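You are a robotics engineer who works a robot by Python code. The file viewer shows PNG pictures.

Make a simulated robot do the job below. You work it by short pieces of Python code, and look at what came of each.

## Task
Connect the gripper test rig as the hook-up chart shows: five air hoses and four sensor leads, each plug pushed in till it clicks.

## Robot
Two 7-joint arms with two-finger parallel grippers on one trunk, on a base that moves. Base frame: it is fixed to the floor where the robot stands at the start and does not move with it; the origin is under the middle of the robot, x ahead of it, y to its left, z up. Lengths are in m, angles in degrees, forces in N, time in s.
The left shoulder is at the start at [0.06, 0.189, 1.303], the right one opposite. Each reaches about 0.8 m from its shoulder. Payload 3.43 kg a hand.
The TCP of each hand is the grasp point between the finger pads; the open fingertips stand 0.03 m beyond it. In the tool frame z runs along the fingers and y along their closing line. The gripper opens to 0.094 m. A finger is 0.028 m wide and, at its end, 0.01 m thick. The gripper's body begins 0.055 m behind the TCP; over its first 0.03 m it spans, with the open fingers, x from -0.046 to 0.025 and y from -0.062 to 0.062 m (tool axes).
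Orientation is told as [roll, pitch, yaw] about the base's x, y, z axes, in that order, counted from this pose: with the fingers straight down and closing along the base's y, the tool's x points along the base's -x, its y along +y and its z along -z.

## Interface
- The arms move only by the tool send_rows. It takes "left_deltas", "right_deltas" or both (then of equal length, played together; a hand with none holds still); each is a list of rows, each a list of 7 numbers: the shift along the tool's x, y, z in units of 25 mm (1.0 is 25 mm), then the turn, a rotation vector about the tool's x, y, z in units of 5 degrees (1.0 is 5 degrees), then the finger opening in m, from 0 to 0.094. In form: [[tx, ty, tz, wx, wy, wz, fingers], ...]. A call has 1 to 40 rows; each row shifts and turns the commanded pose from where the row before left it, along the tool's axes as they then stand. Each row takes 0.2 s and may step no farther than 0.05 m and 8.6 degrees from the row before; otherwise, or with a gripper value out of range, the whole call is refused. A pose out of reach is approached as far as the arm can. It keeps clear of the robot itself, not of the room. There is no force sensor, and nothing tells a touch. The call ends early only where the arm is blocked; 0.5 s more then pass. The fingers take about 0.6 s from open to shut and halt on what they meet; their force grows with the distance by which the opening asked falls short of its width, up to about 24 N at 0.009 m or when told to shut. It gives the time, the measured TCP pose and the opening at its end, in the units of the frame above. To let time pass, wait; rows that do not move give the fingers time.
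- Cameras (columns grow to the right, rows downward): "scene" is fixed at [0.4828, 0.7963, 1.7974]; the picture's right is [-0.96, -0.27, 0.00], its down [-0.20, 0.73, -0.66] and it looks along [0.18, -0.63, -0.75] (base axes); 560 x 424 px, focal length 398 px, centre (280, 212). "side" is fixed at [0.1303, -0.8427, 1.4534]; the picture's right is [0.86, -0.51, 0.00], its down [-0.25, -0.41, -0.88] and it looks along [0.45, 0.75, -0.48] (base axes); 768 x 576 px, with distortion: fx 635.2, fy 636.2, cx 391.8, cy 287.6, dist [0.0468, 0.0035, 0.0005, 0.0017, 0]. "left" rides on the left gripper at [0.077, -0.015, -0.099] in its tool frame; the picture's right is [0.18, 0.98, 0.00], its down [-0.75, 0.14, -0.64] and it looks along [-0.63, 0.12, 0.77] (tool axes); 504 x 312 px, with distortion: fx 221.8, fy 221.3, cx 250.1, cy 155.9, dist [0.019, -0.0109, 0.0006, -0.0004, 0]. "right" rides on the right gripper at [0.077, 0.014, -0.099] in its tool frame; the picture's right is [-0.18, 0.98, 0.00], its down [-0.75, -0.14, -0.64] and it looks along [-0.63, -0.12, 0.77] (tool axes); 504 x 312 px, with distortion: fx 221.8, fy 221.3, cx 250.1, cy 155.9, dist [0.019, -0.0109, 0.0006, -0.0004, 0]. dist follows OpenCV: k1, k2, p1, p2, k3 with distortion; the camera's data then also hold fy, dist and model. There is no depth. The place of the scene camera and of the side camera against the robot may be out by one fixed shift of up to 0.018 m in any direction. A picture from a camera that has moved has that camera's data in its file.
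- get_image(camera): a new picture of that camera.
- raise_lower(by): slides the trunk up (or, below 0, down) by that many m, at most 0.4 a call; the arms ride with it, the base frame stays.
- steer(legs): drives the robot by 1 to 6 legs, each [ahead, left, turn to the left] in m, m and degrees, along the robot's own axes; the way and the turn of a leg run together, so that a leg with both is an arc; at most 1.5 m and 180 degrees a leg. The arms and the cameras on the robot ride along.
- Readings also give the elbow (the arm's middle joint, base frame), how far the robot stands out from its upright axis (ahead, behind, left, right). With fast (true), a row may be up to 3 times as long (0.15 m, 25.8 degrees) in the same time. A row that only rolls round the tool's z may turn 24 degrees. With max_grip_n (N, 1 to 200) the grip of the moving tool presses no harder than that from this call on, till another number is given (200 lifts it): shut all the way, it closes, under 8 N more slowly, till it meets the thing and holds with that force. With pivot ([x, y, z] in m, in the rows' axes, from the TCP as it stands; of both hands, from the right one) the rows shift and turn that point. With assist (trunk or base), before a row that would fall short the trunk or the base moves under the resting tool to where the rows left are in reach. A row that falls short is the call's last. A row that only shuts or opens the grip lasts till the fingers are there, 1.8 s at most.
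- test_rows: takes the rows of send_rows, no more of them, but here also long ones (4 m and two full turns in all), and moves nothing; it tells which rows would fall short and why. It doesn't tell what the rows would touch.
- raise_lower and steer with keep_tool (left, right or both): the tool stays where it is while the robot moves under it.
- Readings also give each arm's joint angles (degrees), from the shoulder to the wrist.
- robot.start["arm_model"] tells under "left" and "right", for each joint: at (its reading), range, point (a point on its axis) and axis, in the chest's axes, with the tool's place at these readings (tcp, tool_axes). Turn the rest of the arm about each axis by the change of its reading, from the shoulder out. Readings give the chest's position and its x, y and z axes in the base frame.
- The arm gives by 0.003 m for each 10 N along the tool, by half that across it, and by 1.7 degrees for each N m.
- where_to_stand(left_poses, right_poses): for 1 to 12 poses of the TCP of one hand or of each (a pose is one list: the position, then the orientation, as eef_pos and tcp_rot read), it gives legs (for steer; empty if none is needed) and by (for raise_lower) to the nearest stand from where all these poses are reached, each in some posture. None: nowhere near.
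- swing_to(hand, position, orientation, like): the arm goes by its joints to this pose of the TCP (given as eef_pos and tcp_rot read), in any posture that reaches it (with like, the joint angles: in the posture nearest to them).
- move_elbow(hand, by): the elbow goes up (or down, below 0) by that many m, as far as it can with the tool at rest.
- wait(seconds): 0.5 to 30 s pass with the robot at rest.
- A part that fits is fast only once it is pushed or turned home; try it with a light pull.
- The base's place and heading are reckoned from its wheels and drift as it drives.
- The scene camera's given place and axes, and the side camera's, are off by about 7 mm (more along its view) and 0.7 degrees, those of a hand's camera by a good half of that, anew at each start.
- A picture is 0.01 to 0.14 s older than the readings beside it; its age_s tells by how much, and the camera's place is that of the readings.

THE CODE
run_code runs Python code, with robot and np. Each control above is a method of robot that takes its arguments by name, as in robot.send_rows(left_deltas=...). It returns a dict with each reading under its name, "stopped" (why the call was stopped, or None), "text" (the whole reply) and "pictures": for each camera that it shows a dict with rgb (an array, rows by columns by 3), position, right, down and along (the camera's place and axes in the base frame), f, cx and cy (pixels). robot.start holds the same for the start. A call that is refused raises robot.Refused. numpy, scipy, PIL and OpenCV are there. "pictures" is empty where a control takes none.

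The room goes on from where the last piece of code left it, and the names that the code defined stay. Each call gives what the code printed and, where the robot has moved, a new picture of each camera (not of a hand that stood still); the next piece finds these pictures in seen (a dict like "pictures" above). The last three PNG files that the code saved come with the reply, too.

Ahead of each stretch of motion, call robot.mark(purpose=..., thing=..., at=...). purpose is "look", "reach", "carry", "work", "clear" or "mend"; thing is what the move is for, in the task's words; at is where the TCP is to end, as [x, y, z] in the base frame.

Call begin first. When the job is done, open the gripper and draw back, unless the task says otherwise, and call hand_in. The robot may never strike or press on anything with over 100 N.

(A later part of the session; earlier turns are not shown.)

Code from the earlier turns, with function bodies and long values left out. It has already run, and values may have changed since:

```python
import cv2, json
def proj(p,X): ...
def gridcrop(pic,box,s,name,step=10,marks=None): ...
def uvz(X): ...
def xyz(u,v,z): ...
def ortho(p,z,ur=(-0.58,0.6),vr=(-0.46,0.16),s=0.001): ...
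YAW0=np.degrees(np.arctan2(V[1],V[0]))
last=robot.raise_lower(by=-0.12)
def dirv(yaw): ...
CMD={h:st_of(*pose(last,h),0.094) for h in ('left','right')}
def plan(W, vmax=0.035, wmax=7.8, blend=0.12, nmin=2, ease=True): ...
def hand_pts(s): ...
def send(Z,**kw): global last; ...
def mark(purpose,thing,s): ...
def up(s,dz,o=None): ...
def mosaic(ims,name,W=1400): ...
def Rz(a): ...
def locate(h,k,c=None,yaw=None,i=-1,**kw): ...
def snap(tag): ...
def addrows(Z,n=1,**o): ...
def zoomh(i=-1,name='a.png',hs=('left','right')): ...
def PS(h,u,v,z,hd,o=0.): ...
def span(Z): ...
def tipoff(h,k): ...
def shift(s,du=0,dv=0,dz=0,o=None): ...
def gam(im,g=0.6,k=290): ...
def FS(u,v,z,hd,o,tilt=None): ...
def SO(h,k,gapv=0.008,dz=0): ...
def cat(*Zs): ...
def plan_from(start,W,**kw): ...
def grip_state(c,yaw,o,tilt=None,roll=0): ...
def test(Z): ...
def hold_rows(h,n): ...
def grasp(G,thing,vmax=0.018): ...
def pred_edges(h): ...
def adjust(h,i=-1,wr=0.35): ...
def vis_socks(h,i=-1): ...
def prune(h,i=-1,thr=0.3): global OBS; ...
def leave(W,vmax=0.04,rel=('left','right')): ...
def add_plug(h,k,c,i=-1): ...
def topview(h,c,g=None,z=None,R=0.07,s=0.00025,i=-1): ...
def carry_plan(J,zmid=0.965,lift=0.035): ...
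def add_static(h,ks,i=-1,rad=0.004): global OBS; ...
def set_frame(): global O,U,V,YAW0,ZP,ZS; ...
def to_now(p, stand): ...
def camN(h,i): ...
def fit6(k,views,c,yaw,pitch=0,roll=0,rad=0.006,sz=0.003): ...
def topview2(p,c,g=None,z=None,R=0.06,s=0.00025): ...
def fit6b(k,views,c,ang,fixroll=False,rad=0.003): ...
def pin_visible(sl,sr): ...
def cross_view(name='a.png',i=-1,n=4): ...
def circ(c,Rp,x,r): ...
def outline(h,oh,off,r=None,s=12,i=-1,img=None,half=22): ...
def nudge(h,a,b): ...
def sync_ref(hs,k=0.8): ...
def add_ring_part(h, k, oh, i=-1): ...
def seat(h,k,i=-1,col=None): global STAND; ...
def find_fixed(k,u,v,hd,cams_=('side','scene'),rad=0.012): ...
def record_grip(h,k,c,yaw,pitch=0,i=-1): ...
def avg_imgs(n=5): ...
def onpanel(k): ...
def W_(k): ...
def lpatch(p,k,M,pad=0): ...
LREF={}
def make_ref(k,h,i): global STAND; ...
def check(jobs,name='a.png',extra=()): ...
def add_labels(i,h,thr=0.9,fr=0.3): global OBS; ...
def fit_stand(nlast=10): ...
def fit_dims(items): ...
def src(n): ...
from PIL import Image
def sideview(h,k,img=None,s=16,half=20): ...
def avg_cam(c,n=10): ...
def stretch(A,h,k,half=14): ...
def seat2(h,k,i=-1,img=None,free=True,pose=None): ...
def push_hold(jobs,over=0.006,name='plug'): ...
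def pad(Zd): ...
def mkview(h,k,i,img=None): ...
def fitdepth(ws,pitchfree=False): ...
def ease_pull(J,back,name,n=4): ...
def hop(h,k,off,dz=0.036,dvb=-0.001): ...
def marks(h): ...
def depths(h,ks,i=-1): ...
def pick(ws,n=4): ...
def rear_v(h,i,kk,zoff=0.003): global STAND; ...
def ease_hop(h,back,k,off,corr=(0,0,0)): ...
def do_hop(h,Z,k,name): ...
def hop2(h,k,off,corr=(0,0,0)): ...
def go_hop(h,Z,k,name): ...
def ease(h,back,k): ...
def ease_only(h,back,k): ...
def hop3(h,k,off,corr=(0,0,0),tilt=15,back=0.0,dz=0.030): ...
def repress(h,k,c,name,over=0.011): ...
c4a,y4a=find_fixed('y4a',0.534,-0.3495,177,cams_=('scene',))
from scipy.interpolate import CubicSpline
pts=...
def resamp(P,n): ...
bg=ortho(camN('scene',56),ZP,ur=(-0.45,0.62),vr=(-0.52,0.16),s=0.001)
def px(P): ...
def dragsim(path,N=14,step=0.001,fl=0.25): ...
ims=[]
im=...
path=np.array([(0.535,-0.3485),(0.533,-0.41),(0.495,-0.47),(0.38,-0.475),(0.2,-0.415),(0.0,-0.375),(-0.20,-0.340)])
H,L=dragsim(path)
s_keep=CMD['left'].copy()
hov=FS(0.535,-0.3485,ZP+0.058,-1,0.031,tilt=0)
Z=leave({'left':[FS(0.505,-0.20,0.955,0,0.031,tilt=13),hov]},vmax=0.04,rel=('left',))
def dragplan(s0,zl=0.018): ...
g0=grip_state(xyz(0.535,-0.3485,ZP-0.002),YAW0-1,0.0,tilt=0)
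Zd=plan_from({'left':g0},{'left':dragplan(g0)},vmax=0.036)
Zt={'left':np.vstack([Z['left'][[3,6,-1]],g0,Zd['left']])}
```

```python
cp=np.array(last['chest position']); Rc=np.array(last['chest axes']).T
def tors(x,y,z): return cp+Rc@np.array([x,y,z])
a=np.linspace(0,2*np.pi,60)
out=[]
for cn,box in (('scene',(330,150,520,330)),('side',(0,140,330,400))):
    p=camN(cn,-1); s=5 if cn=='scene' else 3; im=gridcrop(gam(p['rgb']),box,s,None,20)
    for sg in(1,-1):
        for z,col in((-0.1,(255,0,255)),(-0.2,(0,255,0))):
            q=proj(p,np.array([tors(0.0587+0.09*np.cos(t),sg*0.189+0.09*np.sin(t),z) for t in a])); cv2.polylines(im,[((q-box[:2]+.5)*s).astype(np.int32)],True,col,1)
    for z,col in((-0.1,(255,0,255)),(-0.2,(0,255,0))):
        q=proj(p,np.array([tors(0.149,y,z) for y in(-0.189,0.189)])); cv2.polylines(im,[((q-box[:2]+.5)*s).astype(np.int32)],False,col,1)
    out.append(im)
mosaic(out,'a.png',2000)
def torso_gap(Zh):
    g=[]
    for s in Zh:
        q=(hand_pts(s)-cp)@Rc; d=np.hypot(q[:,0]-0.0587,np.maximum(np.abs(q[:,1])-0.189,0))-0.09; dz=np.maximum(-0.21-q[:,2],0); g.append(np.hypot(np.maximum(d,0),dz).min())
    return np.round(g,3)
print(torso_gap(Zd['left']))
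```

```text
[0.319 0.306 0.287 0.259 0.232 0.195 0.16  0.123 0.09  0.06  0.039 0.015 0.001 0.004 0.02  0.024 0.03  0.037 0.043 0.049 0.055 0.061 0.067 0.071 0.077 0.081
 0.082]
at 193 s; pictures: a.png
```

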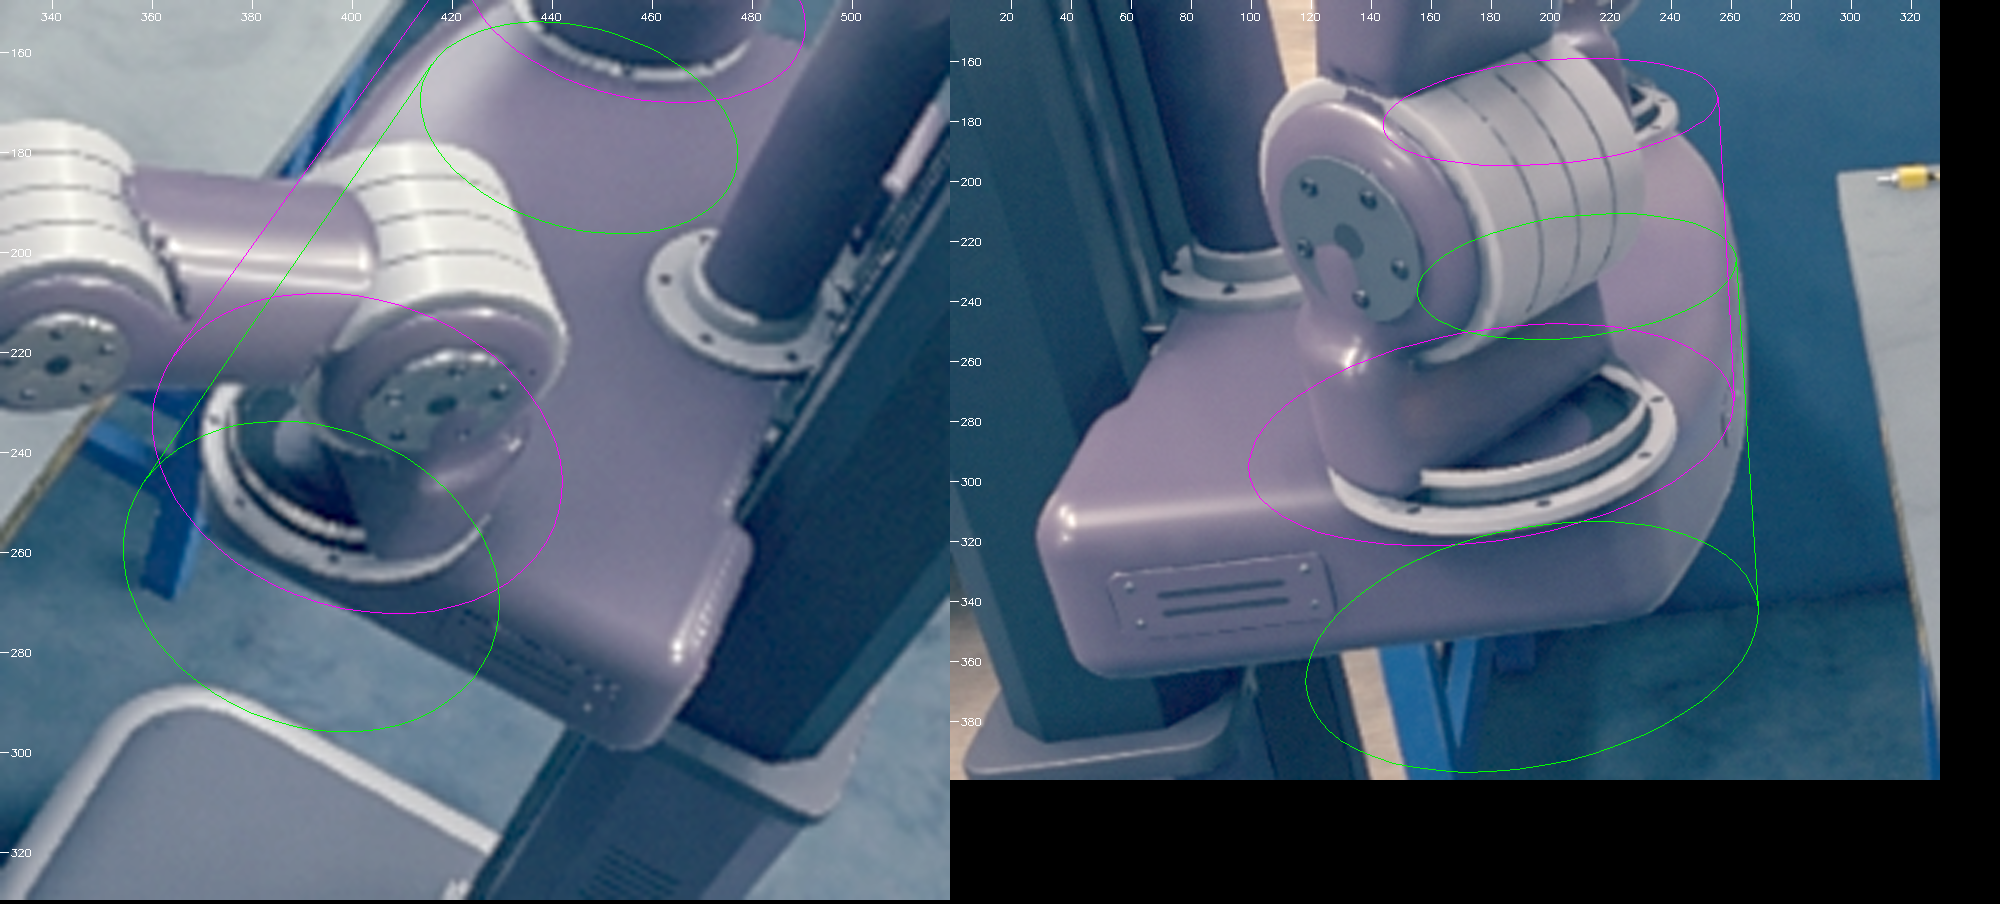

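```python
ease_only('left',0.0105,'AIR')
mark('reach','last sensor lead, for S4-X2',Z['left'][-1]); send(Z,max_grip_n=200); snap('over y4a')
cl,yl,i1=locate('left','y4a',c=c4a,yaw=y4a)
gl=grip_state(cl-[0,0,0.002]+0.002*dirv(yl-180),yl-180,0.029,tilt=0)
mosaic([i1,topview('left',cl,gl)],'a.png',1200)
```

```text
left uvz [ 0.4696 -0.0354  0.9296] err mm [ 1.   0.8 -0. ] deg [ 0.34 -0.1  -0.  ] open 0.0129 q [38.6, 74.4, 10.9, 32.4, 25.3, 42.8, -54.1]
right uvz [-0.4914 -0.2959  0.9823] err mm [-0.5 -0.6 -0.4] deg [-0.26 -0.1   0.1 ] open 0.0308 q [35.6, 11.4, 38.3, 107.5, -33.9, 10.9, 57.4]
left uvz [ 0.536  -0.3525  0.9516] err mm [ 1. -1. -1.] deg [ 0.04 -0.   -0.1 ] open 0.0311 q [62.0, 41.4, 28.4, 65.7, 0.2, 44.5, -63.3]
right uvz [-0.491  -0.2959  0.9824] err mm [-0.1 -0.7 -0.3] deg [-0.26 -0.1   0.1 ] open 0.0308 q [35.6, 11.4, 38.3, 107.5, -33.8, 10.9, 57.3]
left y4a [ 0.5357 -0.3512  0.8651] head 180.9 rms 7.1
at 196 s; pictures: scene, left, side, a.png
```

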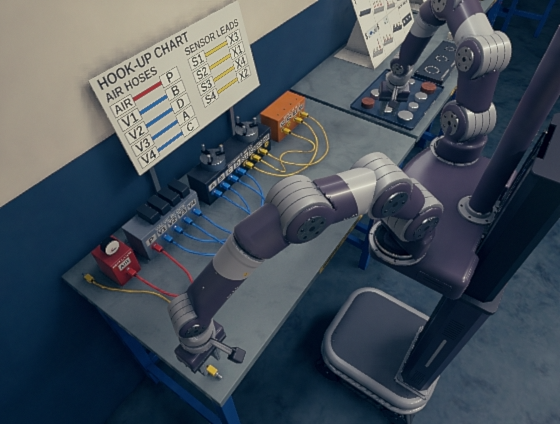

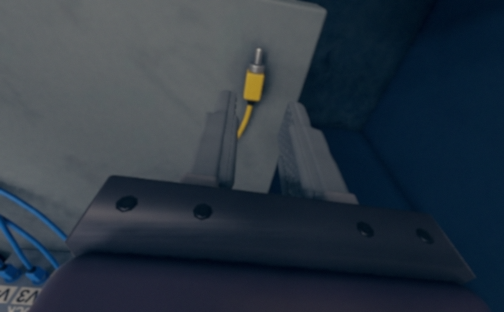

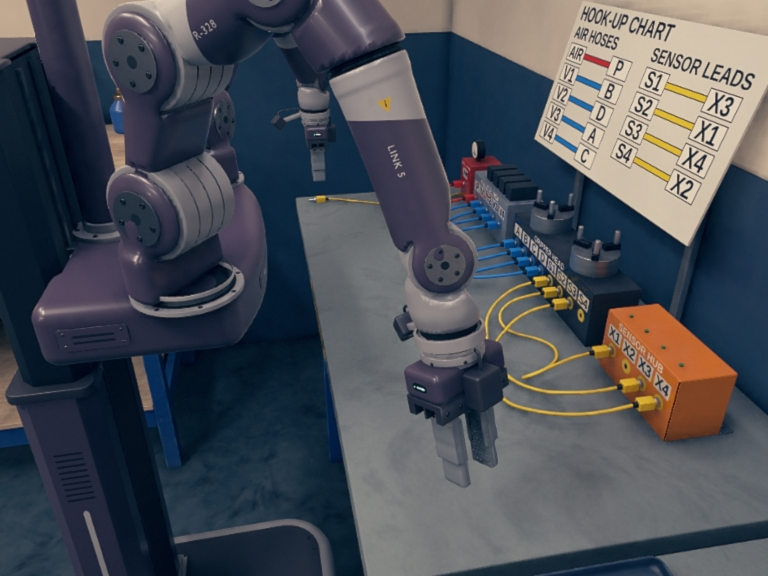

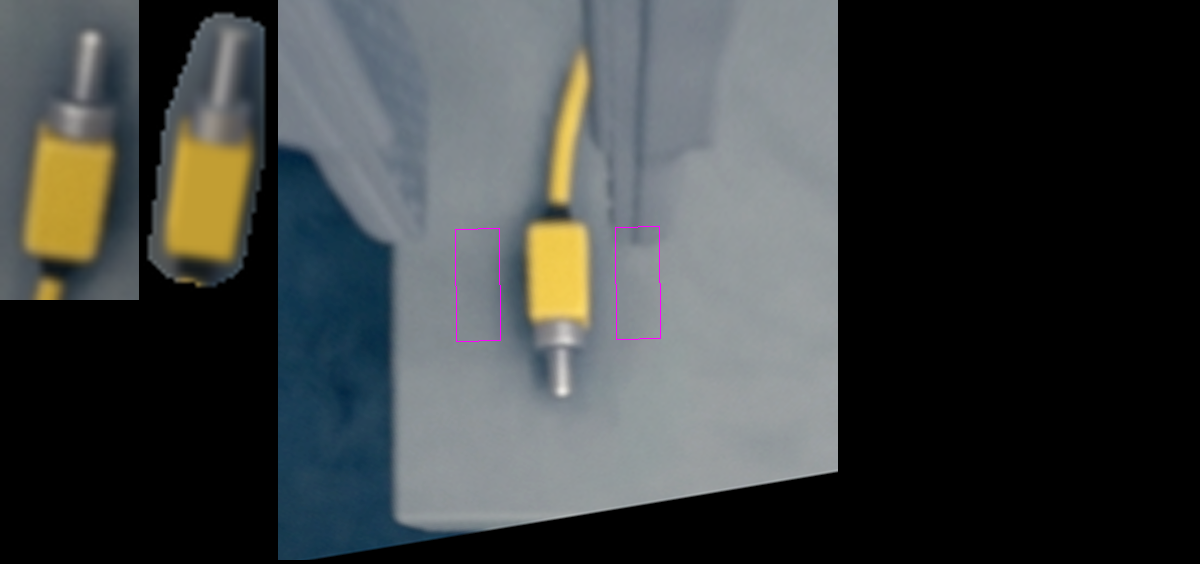

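```python
grasp({'left':gl},'near plug of the last sensor lead')
path=np.array([uvz(cl)[:2],(0.534,-0.415),(0.497,-0.475),(0.385,-0.475),(0.2,-0.402),(0.0,-0.372),(-0.20,-0.342)])
H,L=dragsim(path); print(H[-1,-1],np.degrees(np.arctan2(*(H[-1,-1]-H[-1,-2]))))
def dragplan(s0,zl=0.018):
    idx=np.round(np.linspace(0,len(H)-1,14)).astype(int)[1:]; W=[shift(s0,0,-0.004,zl*0.8)]
    d0=s0[:3]-xyz(*H[0,0],ZP); R0=s0[3]
    for n,j in enumerate(idx):
        t=n/(len(idx)-1); a=np.degrees(np.arctan2(*(H[j,2]-H[j,0]))); a=max(a,0)+10*min(t*3,1); s=s0.copy(); s[3]=YAW0+a
        s[:3]=xyz(*H[j,0],ZP+(zl if n<len(idx)-1 else 0.008))+Rz(np.radians(s[3]-R0))@d0; W.append(s)
    W.append(up(W[-1],-0.0072)); return W
Zd=plan({'left':dragplan(CMD['left'])},vmax=0.036); addrows(Zd,1); test(Zd); print(torso_gap(Zd['left'])); print(np.r_[uvz(Zd['left'][-1][:3]),Zd['left'][-1][3]-YAW0])
```

```text
gap 0.832 {'left': (0.3062, 0.0037)}
left uvz [ 0.5348 -0.3522  0.8934] err mm [-0.9 -0.   0.8] deg [-0.11  0.3  -0.  ] open 0.0128 q [61.9, 48.4, 30.3, 62.7, 0.4, 38.4, -61.5]
right uvz [-0.491  -0.2959  0.9824] err mm [-0.1 -0.7 -0.3] deg [-0.26 -0.1   0.1 ] open 0.0308 q [35.6, 11.4, 38.3, 107.5, -33.8, 10.9, 57.4]
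[ 0.2685 -0.2657] 74.29565693228483
rows 30 gap 0.059 rig/table {'left': (0.2927, 0.0045)} every row is in reach
[0.317 0.307 0.292 0.266 0.241 0.209 0.178 0.148 0.118 0.093 0.073 0.052 0.029 0.02  0.025 0.038 0.036 0.037 0.042 0.047 0.05  0.053 0.057 0.06  0.064 0.067
 0.074 0.078 0.079 0.079]
[-0.2028 -0.3434  0.8934 97.4025]
at 198 s; pictures: scene, left, side
```

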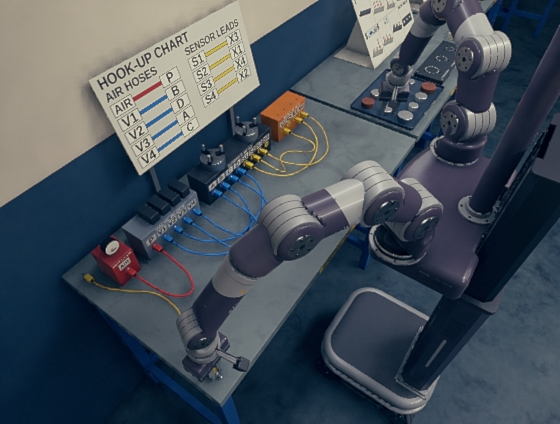

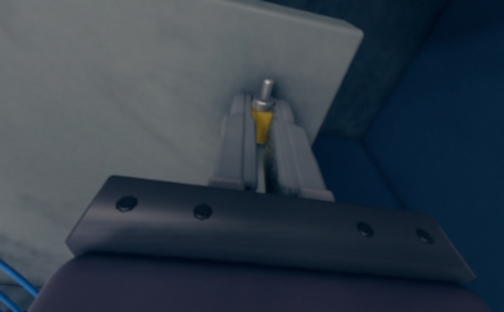

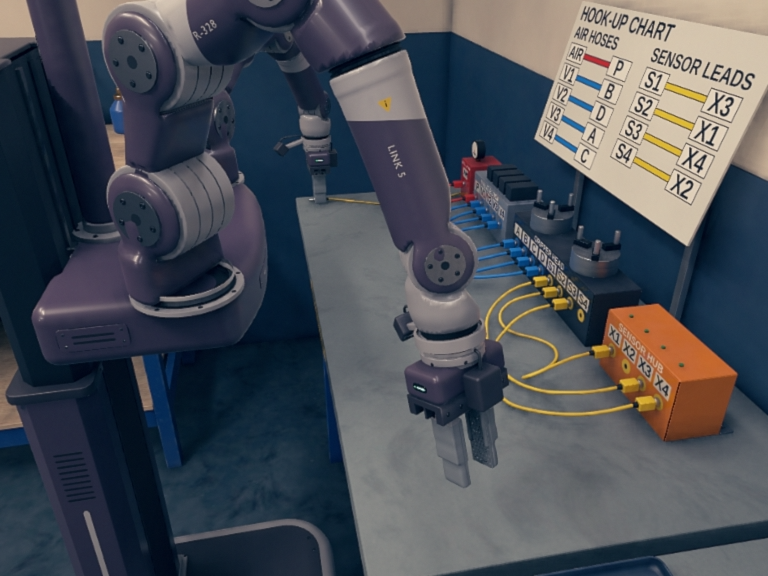

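```python
mark('carry','last sensor lead, drawn out from beside the regulator into reach of both hands',Zd['left'][-1]); send(Zd); snap('drawn y4')
Image.fromarray(ortho(camN('scene',-1),ZP,ur=(-0.45,0.62),vr=(-0.52,0.16),s=0.001)).save('o.png')
```

```text
left uvz [-0.2051 -0.3416  0.8918] err mm [-2.3  1.8 -1.6] deg [-0.16 -0.   -0.2 ] open 0.0128 q [-53.6, 29.1, 46.6, 77.3, -0.4, 26.7, 151.1]
right uvz [-0.4931 -0.2953  0.9819] err mm [-2.2 -0.  -0.8] deg [-0.26 -0.2   0.2 ] open 0.0308 q [35.6, 14.2, 31.9, 111.8, -36.0, 10.4, 59.6]
at 205 s; pictures: scene, left, side, o.png
```

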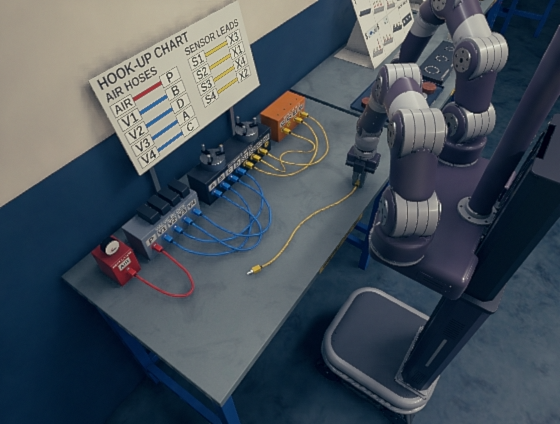

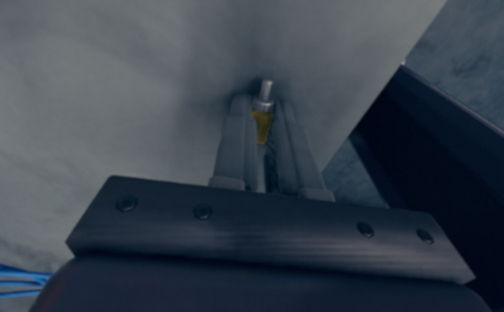

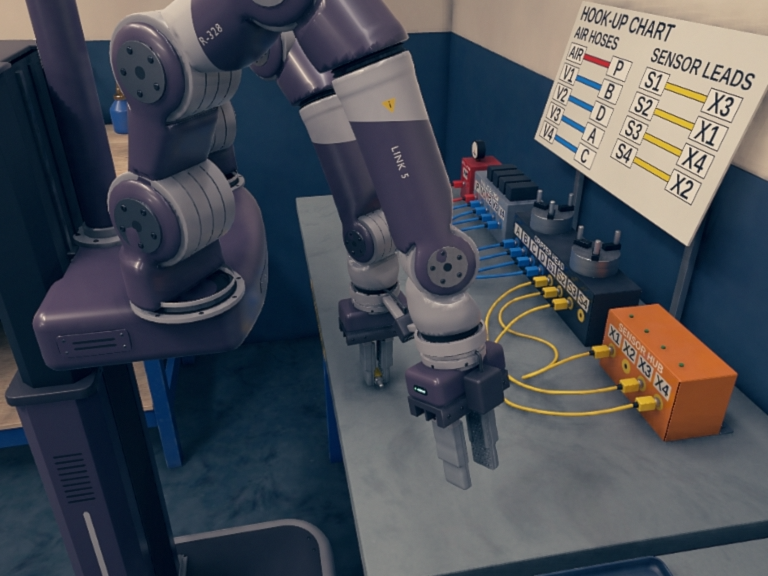

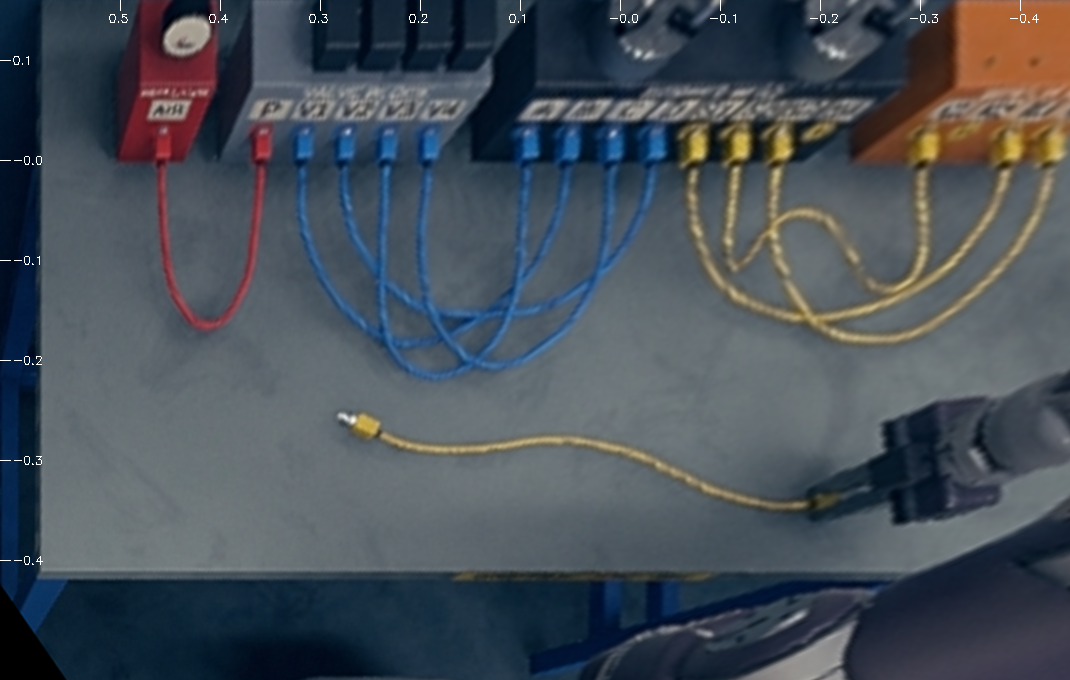

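```python
c4b,y4b=find_fixed('y4b',0.255,-0.266,68,cams_=('scene',))
ub,vb,_=uvz(c4b)
Z0={'left':np.array([shift(CMD['left'],o=0.029),shift(CMD['left'],0,0,0.016,0.031)]),'right':hold_rows('right',2)}
hr=FS(-0.203,-0.342,ZP+0.058,-82.5,0.031)
Wp={'left':[shift(CMD['left'],0.02,0,0.05,0.031),FS(0.03,-0.305,ZP+0.075,83,0.031,tilt=7),FS(ub,vb,ZP+0.058,y4b-YAW0,0.031)],
    'right':[CMD['right'],0.55*CMD['right']+0.45*hr,hr]}
Z=cat(Z0,plan_from({h:Z0[h][-1] for h in Z0},Wp,vmax=0.04)); addrows(Z,1); test(Z); print(torso_gap(Z['left']).min(),torso_gap(Z['right']).min())
```

```text
y4b scene [ 0.2568 -0.2667  0.8651] 62 7.8
rows 17 gap 0.056 rig/table {'left': (0.2311, 0.0045), 'right': (0.2688, 0.0593)} every row is in reach
0.079 0.078
at 205 s; pictures: scene, side
```

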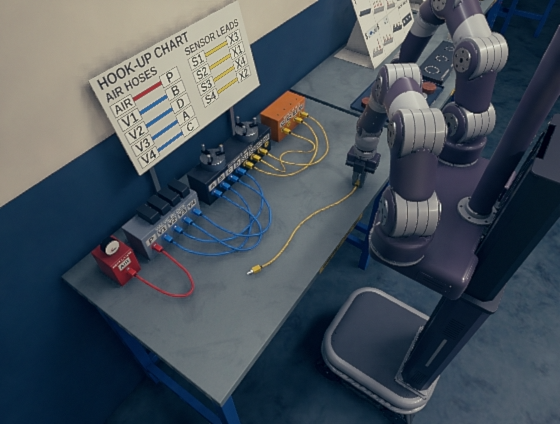

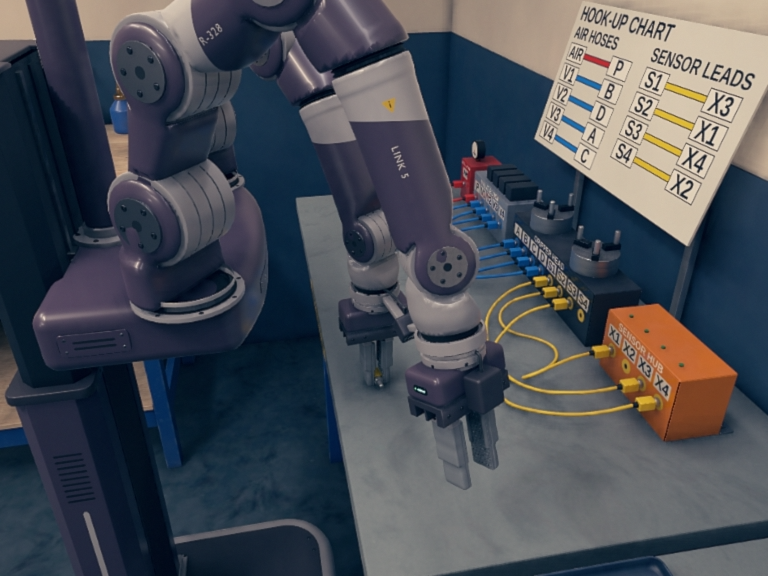

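```python
mark('reach','sensor lead for S4-X2',Z['left'][-1]); send(Z,max_grip_n=200); snap('over y4')
cl,yl,i1=locate('left','y4b',c=c4b,yaw=y4b)
cr,yr,i2=locate('right','y4a',c=xyz(-0.203,-0.342,ZP),yaw=YAW0-82.5)
gl=grip_state(cl,yl,0.027); gr=grip_state(cr,yr,0.027)
mosaic([i1,i2,topview('left',cl,gl),topview('right',cr,gr)],'a.png',1200)
X,ang,iv=fit6b('y4b',[('left',-1),('scene',-1)],cl,[yl,0,0])
X,ang,iv=fit6b('y4a',[('right',-1),('side',-1)],cr,[yr,0,0])
```

```text
left uvz [ 0.2458 -0.2708  0.9507] err mm [-1.7  0.8 -0.1] deg [-0.07 -0.   -0.1 ] open 0.0314 q [16.9, 3.3, 58.1, 97.8, -47.5, 14.4, 90.7]
right uvz [-0.1948 -0.3442  0.9524] err mm [-2.2 -0.9  1.6] deg [-0.06 -0.    0.2 ] open 0.0308 q [-28.4, -4.4, 62.8, 104.0, -32.9, 26.6, 141.8]
left y4b [ 0.2559 -0.2662  0.8651] head 64.8 rms 6.2
right y4a [-0.2013 -0.3424  0.8651] head -81.8 rms 7.0
y4b [('left', -1), ('scene', -1)] head 64.1 pitch 3.8 roll -3.1 centre [ 0.2567 -0.2658  0.8645] above flat -0.6 [0.0001 0.0001] rms 6.4
y4a [('right', -1), ('side', -1)] head -81.3 pitch 0.8 roll 3.6 centre [-0.202  -0.3419  0.8643] above flat -0.8 [0.0003 0.0003] rms 7.7
at 210 s; pictures: scene, right, left, side, a.png
```

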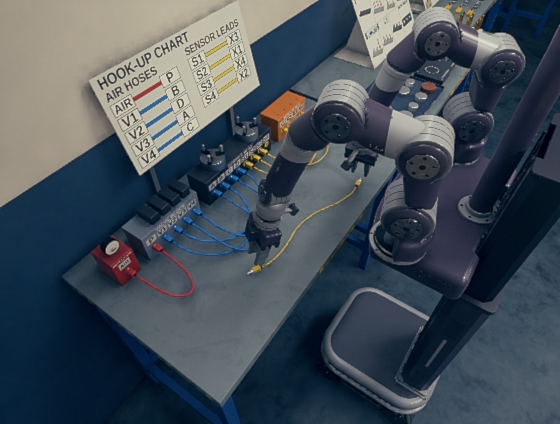

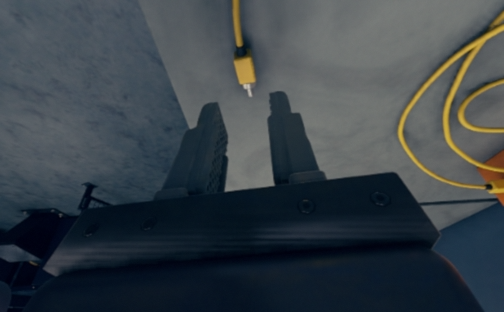

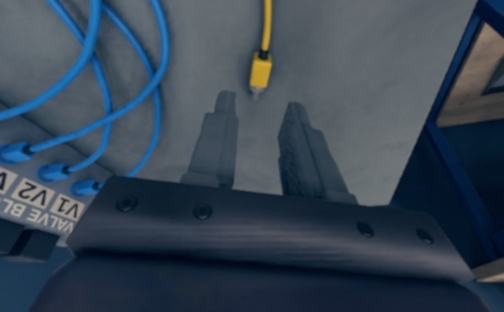

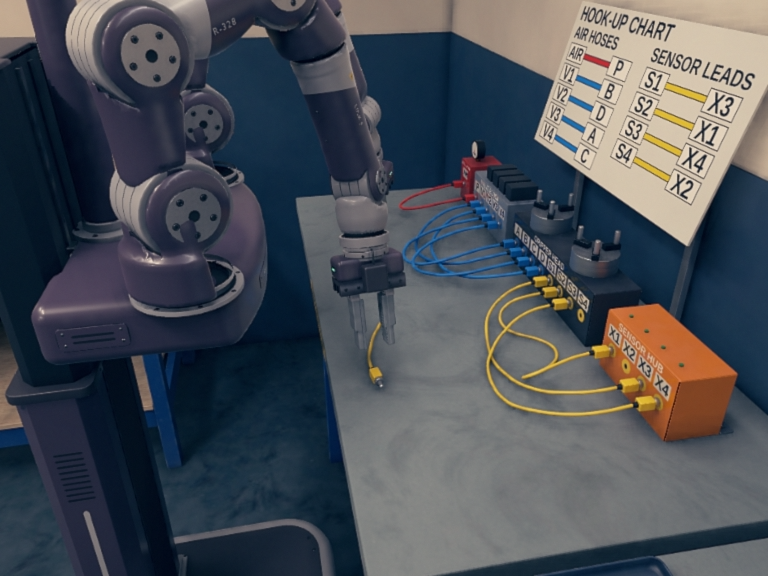

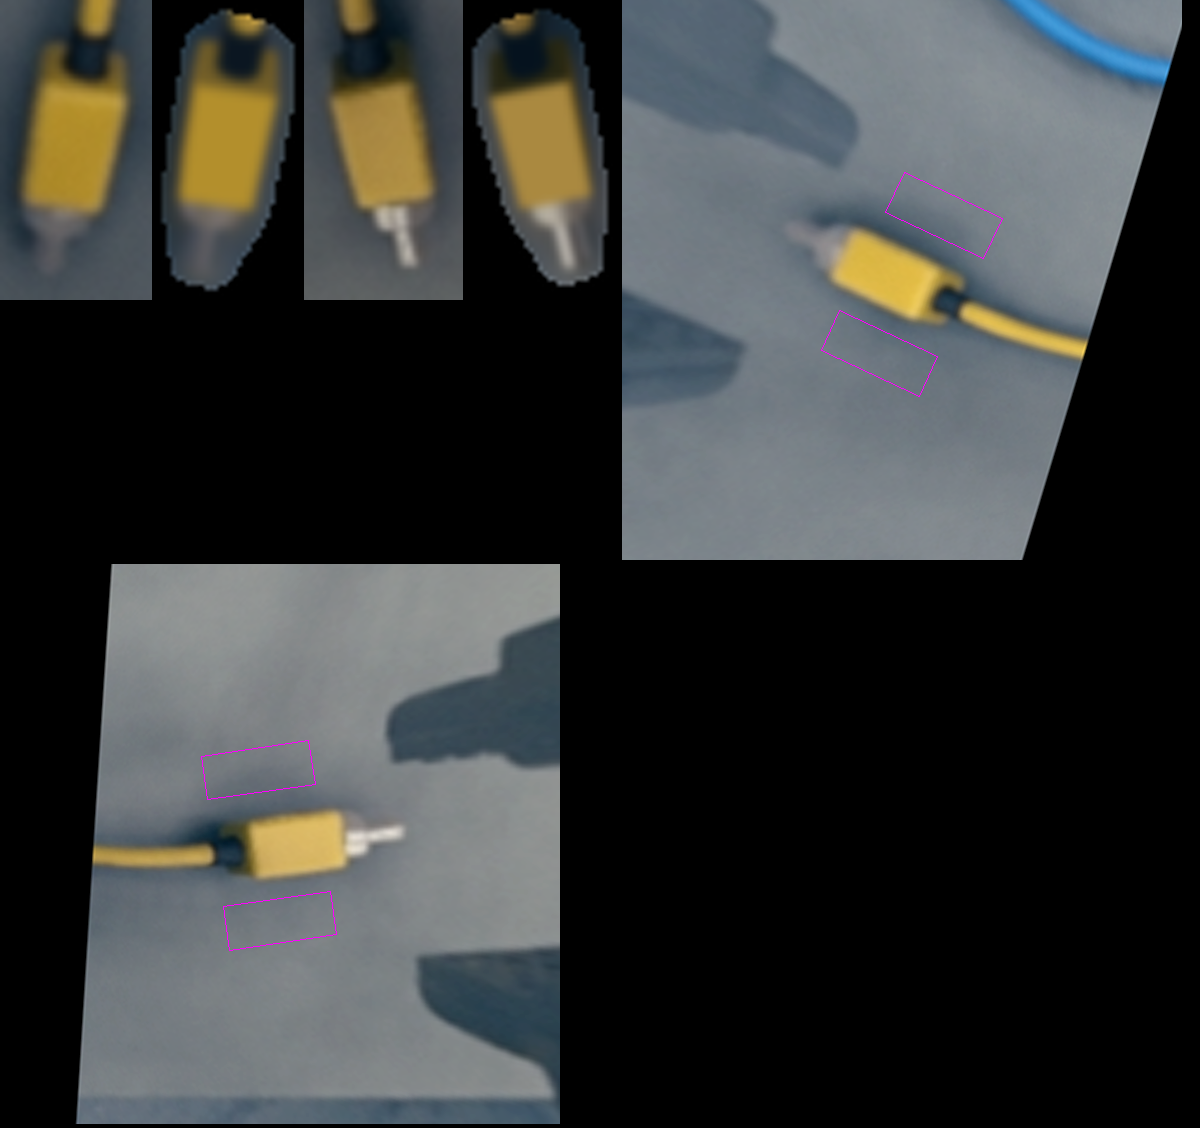

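```python
grasp({'left':gl,'right':gr},'sensor lead plugs for S4-X2')
record_grip('left','y4b',cl,yl); record_grip('right','y4a',cr,yr)
for h in('left','right'): adjust(h)
zoomh()
for h in('left','right'): nudge(h,-0.5,0.6)
J={'left':'S4','right':'X2'}
Wp={'left':[shift(CMD['left'],-0.008,-0.004,0.05),PS('left',0.03,-0.215,1.02,34),PS('left',-0.152,-0.064,0.945,2.5),SO('left','S4')],
    'right':[shift(CMD['right'],0,0,0.05),PS('right',-0.268,-0.235,1.02,-42),PS('right',-0.302,-0.064,0.945,-3),SO('right','X2')]}
Z=plan(Wp,vmax=0.035); addrows(Z,1); test(Z); print(span(Z))
test(cat(Z,{h:np.array([shift(Z[h][-1],0,0.031)]) for h in Z}))
```

```text
gap 0.163 {'left': (0.2235, 0.0013), 'right': (0.2951, 0.0013)}
left uvz [ 0.2459 -0.2698  0.8932] err mm [-0.5  0.9  0.4] deg [-0.2 -0.1  0.3] open 0.013 q [16.3, 6.7, 73.0, 82.4, -55.0, 13.9, 101.5]
right uvz [-0.192  -0.3429  0.892 ] err mm [-1.2  0.9 -0.8] deg [ 0.17 -0.1  -0.3 ] open 0.0128 q [-29.0, 5.7, 69.2, 95.3, -43.0, 20.5, 152.6]
left y4b plug in tool mm [-2.7  0.5 28.9] axis angle 15.06 yaw off 0.1 est-cmd [ 0.1  1.4 -1.1]
right y4a plug in tool mm [-3.1 -0.  28.7] axis angle 14.88 yaw off 0.0 est-cmd [-0.2  0.3 -1.6]
left edges [104.18, 114.86, 141.04] rear/front shift -0.47 0.76 adjust mm 0.62 [-3.5  0.  28.4]
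right edges [105.11, 119.81, 142.78] rear/front shift 3.18 3.78 adjust mm 0.71 [-4.   0.  28.2]
rows 20 gap 0.016 rig/table {'left': (0.0257, 0.0159), 'right': (0.0261, 0.0159)} every row is in reach
[0.463 0.457 0.44  0.421 0.402 0.383 0.365 0.347 0.329 0.311 0.295 0.279 0.264 0.248 0.233 0.218 0.206 0.201 0.2   0.2  ]
rows 21 gap 0.016 rig/table {'left': (-0.0053, 0.0159), 'right': (-0.0049, 0.0159)} every row is in reach
at 212 s; pictures: scene, right, left, side, a.png
```

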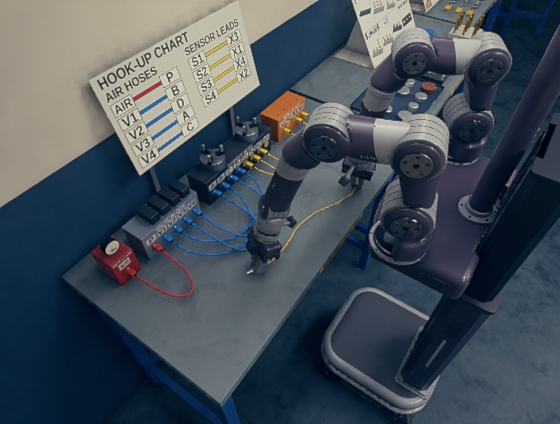

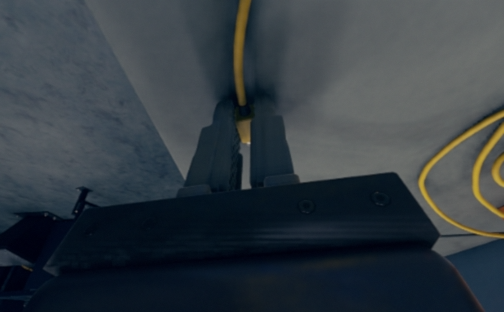

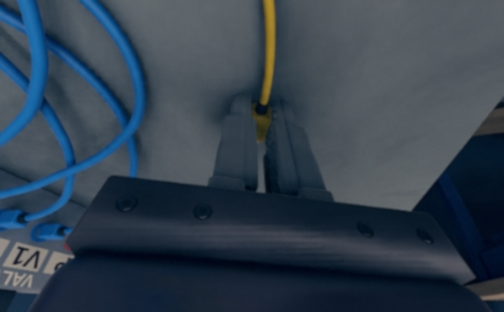

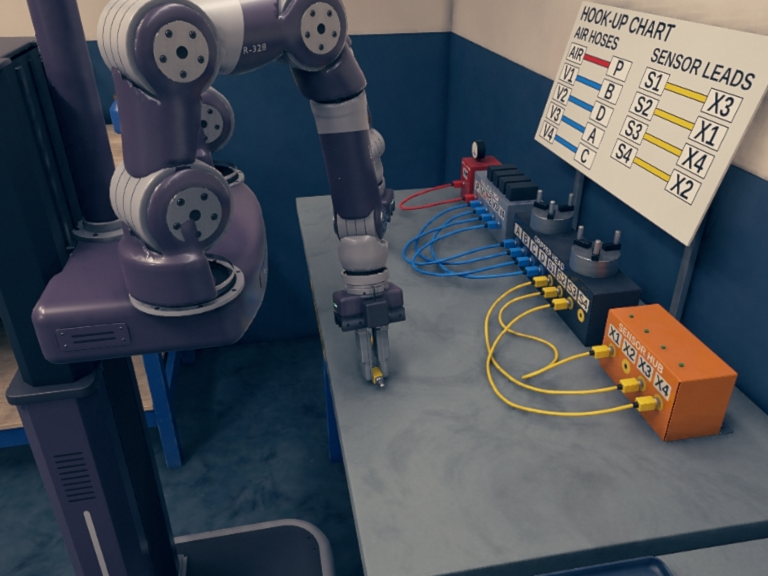

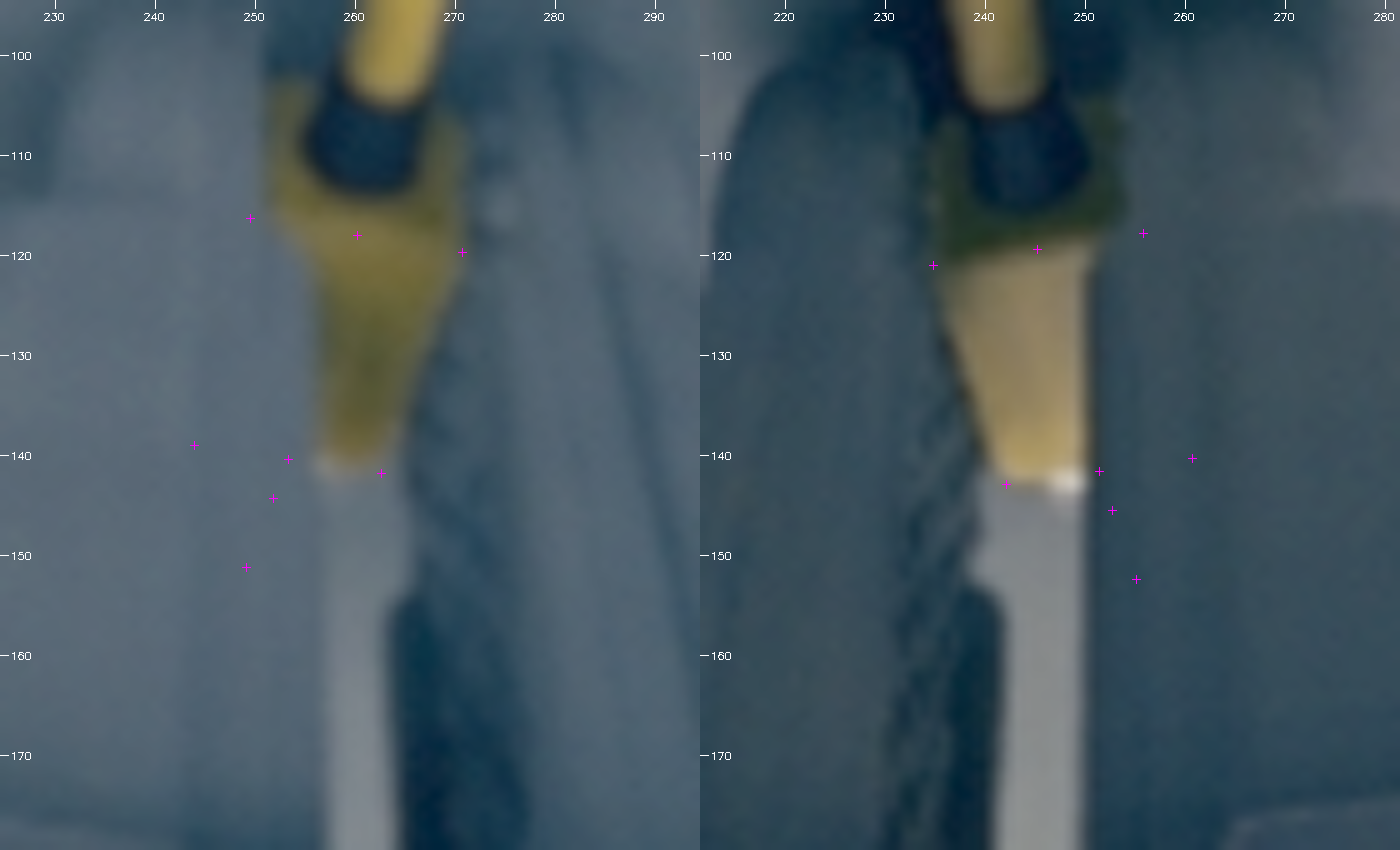

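```python
mark('carry','sensor lead to S4 and X2',Z['left'][-1]); send(Z); snap('so S4 X2')
oo=check(J)
A=avg_cam('side',10); AI=avg_imgs(5)
mosaic([sideview('left','S4',stretch(A,'left','S4'),s=20,half=14),sideview('right','X2',A,s=20,half=14),outline('right','left',(0,0),img=AI['right']),outline('left','right',(0,0),img=AI['left'])],'b.png',1200)
```

```text
left uvz [-0.1603 -0.044   0.9302] err mm [-0.3  3.1  0.5] deg [ 0.24 -0.16  0.  ] open 0.013 q [-29.8, 63.6, 16.3, 43.6, -10.7, 43.9, 36.9]
right uvz [-0.302  -0.0465  0.9299] err mm [-2.3  0.9  0.5] deg [-0.16 -0.08  0.2 ] open 0.0128 q [4.5, 49.5, 17.6, 74.4, 3.1, 23.7, -6.9]
94 left 
94 left labels C(2.2,-0.3|0.91) D(2.1,-0.4|0.98) S1(2.0,-0.4|0.97) X2(1.4,-0.8|0.87)
  resid px [0.03 0.03 0.03]
left tip-S4 [ 0.9 -5.7 -0.1] axis [ 0.14 -0.13] vs cmd [0.7 2.4 0. ]
  slip px [-0.13  2.86]
94 right 
94 right labels S4(0.7,-0.0|0.89)
right tip-X2 [-1.1 -8.3  0. ] axis [-0.23 -0.07] vs cmd [-1.  -0.3  0.1]
  slip px [-0.07 -1.19]
at 217 s; pictures: scene, right, left, side, a.png, b.png
```

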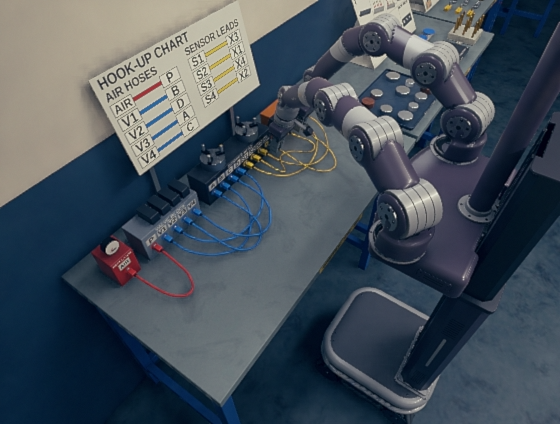

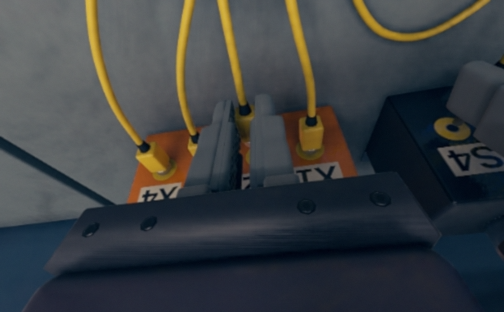

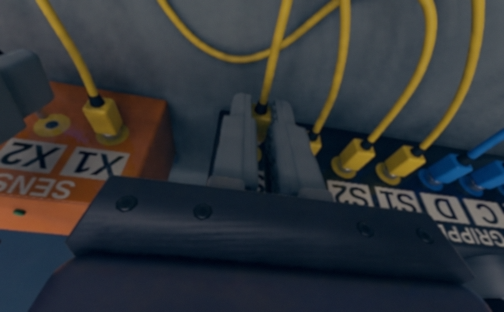

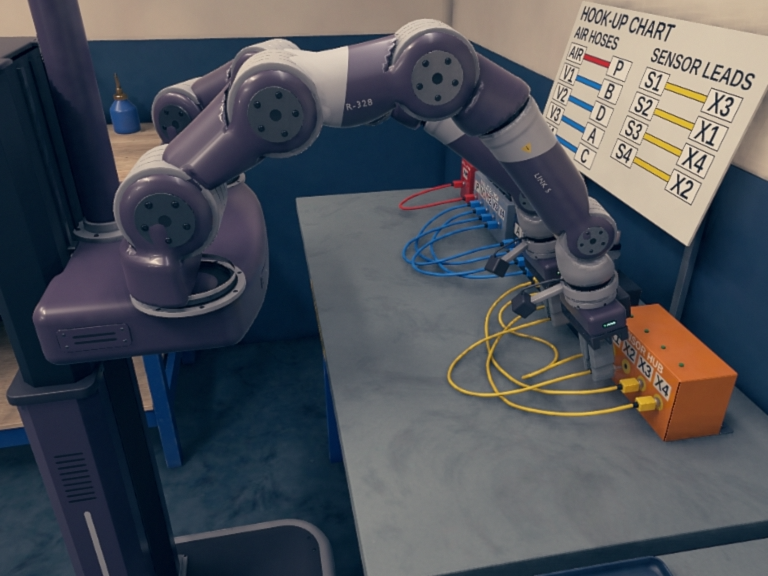

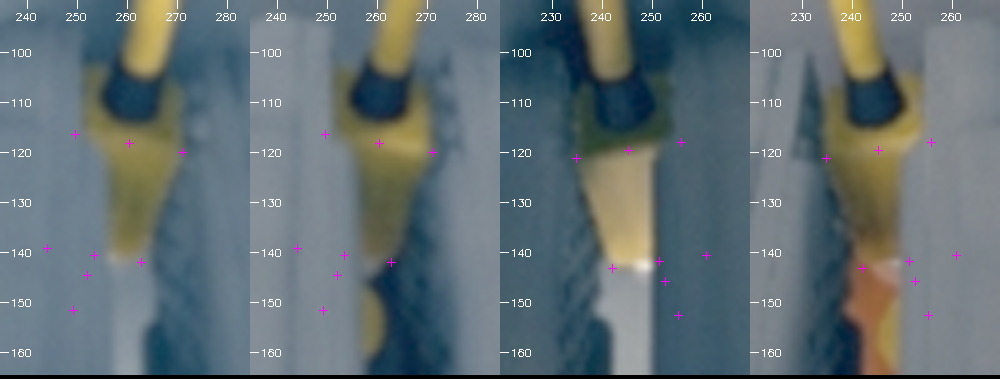

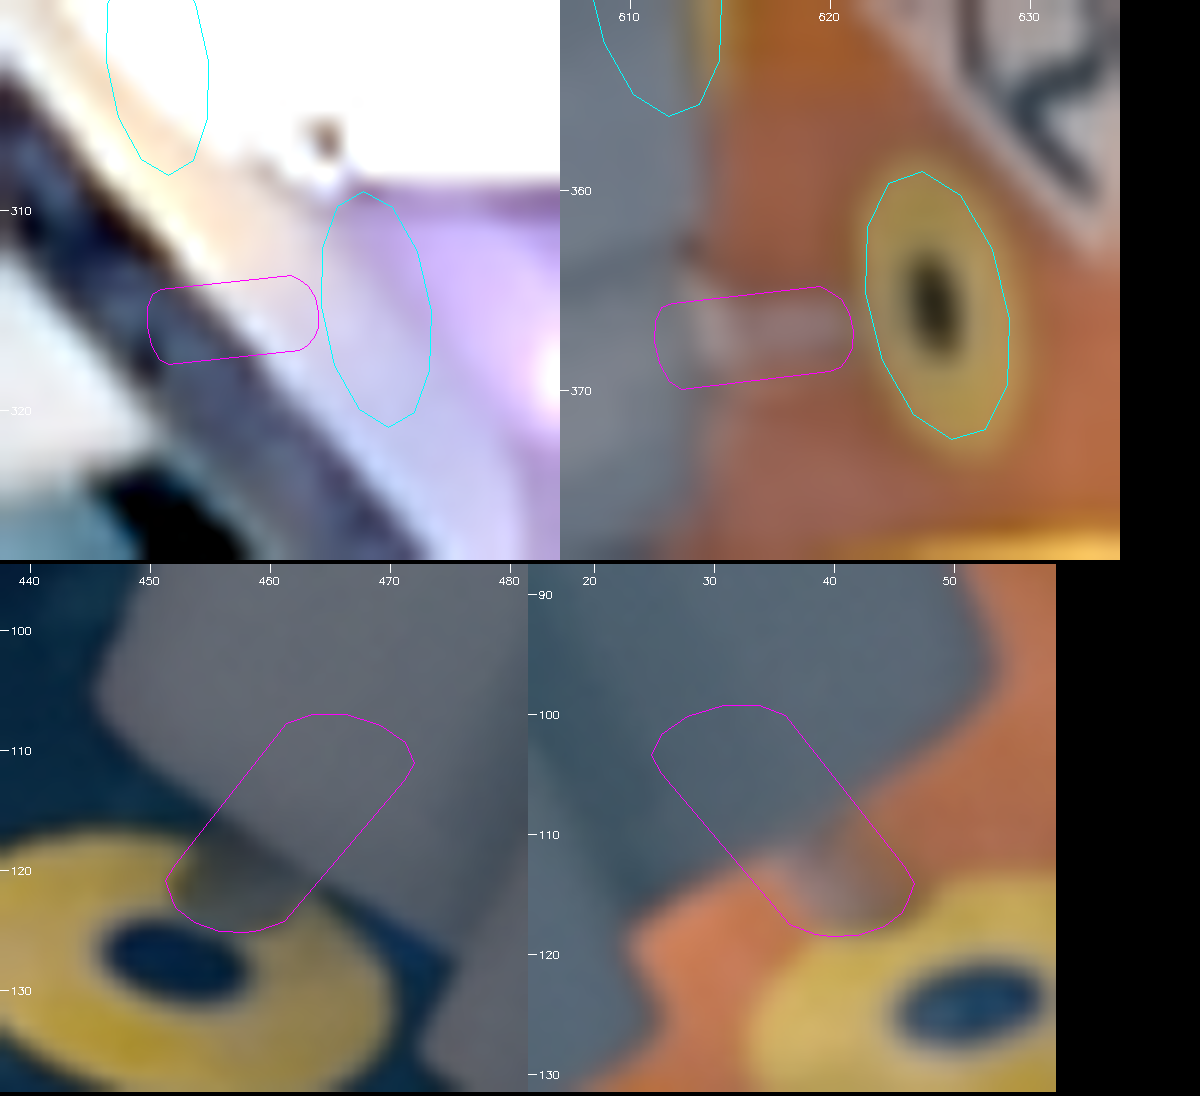

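```python
print(list(LREF))
add_ring_part('right','S4','left'); add_ring_part('left','X2','right')
add_labels(-1,'right',thr=0.85,fr=0.2); add_labels(-1,'left',thr=0.85)
for h in('left','right'): prune(h); oo[h]=tipoff(h,J[h])
depths('right',['X1','X4']); depths('left',['X1','S2','S1','D'])
mosaic([sideview('right','X2',A,s=20,half=14),outline('right','left',(0,0),img=AI['right']),outline('left','right',(0,0),img=AI['left'])],'b.png',1700)
```

```text
['P', 'V1', 'V2', 'V3', 'V4', 'A', 'B', 'C', 'D', 'S1', 'S2', 'S3', 'S4', 'X2', 'X3', 'X4']
right S4 [ 0.4  0.  -0. ] 7.1
left X2 [ 1.4  0.  -0.9] 5.4
94 right labels S4(0.3,0.0|0.90) X4(-0.1,0.1|0.99)
94 left labels C(1.4,0.6|0.92) D(1.1,0.5|0.98) S1(0.9,0.5|0.97) S2(1.0,0.5|0.96) X2(-0.0,0.2|0.88)
  resid px [0.05 0.04 0.07 0.06 0.08 0.03]
left tip-S4 [ 0.3 -5.9  0.3] axis [ 0.15 -0.13] vs cmd [0.2 2.1 0.3]
  resid px [0.14 0.12 0.02]
right tip-X2 [-1.4 -8.  -0.2] axis [-0.23 -0.12] vs cmd [-1.3  0.1 -0.1]
   X1 angle 11 depth -1.6 roll -4 yaw 0.3 lat -0.1 rms 6.6
   X4 angle -37 depth -1.3 roll 1 yaw -1.7 lat 0.0 rms 9.6
   X1 angle -33 depth -1.4 roll -3 yaw -0.8 lat -0.0 rms 7.2
   S2 angle 39 depth -0.8 roll 2 yaw 1.2 lat 0.8 rms 8.3
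   S1 angle 48 depth -1.9 roll 3 yaw 2.3 lat 0.5 rms 8.2
   D angle 55 depth -1.7 roll 4 yaw 2.6 lat 0.5 rms 6.6
at 217 s; pictures: b.png
```

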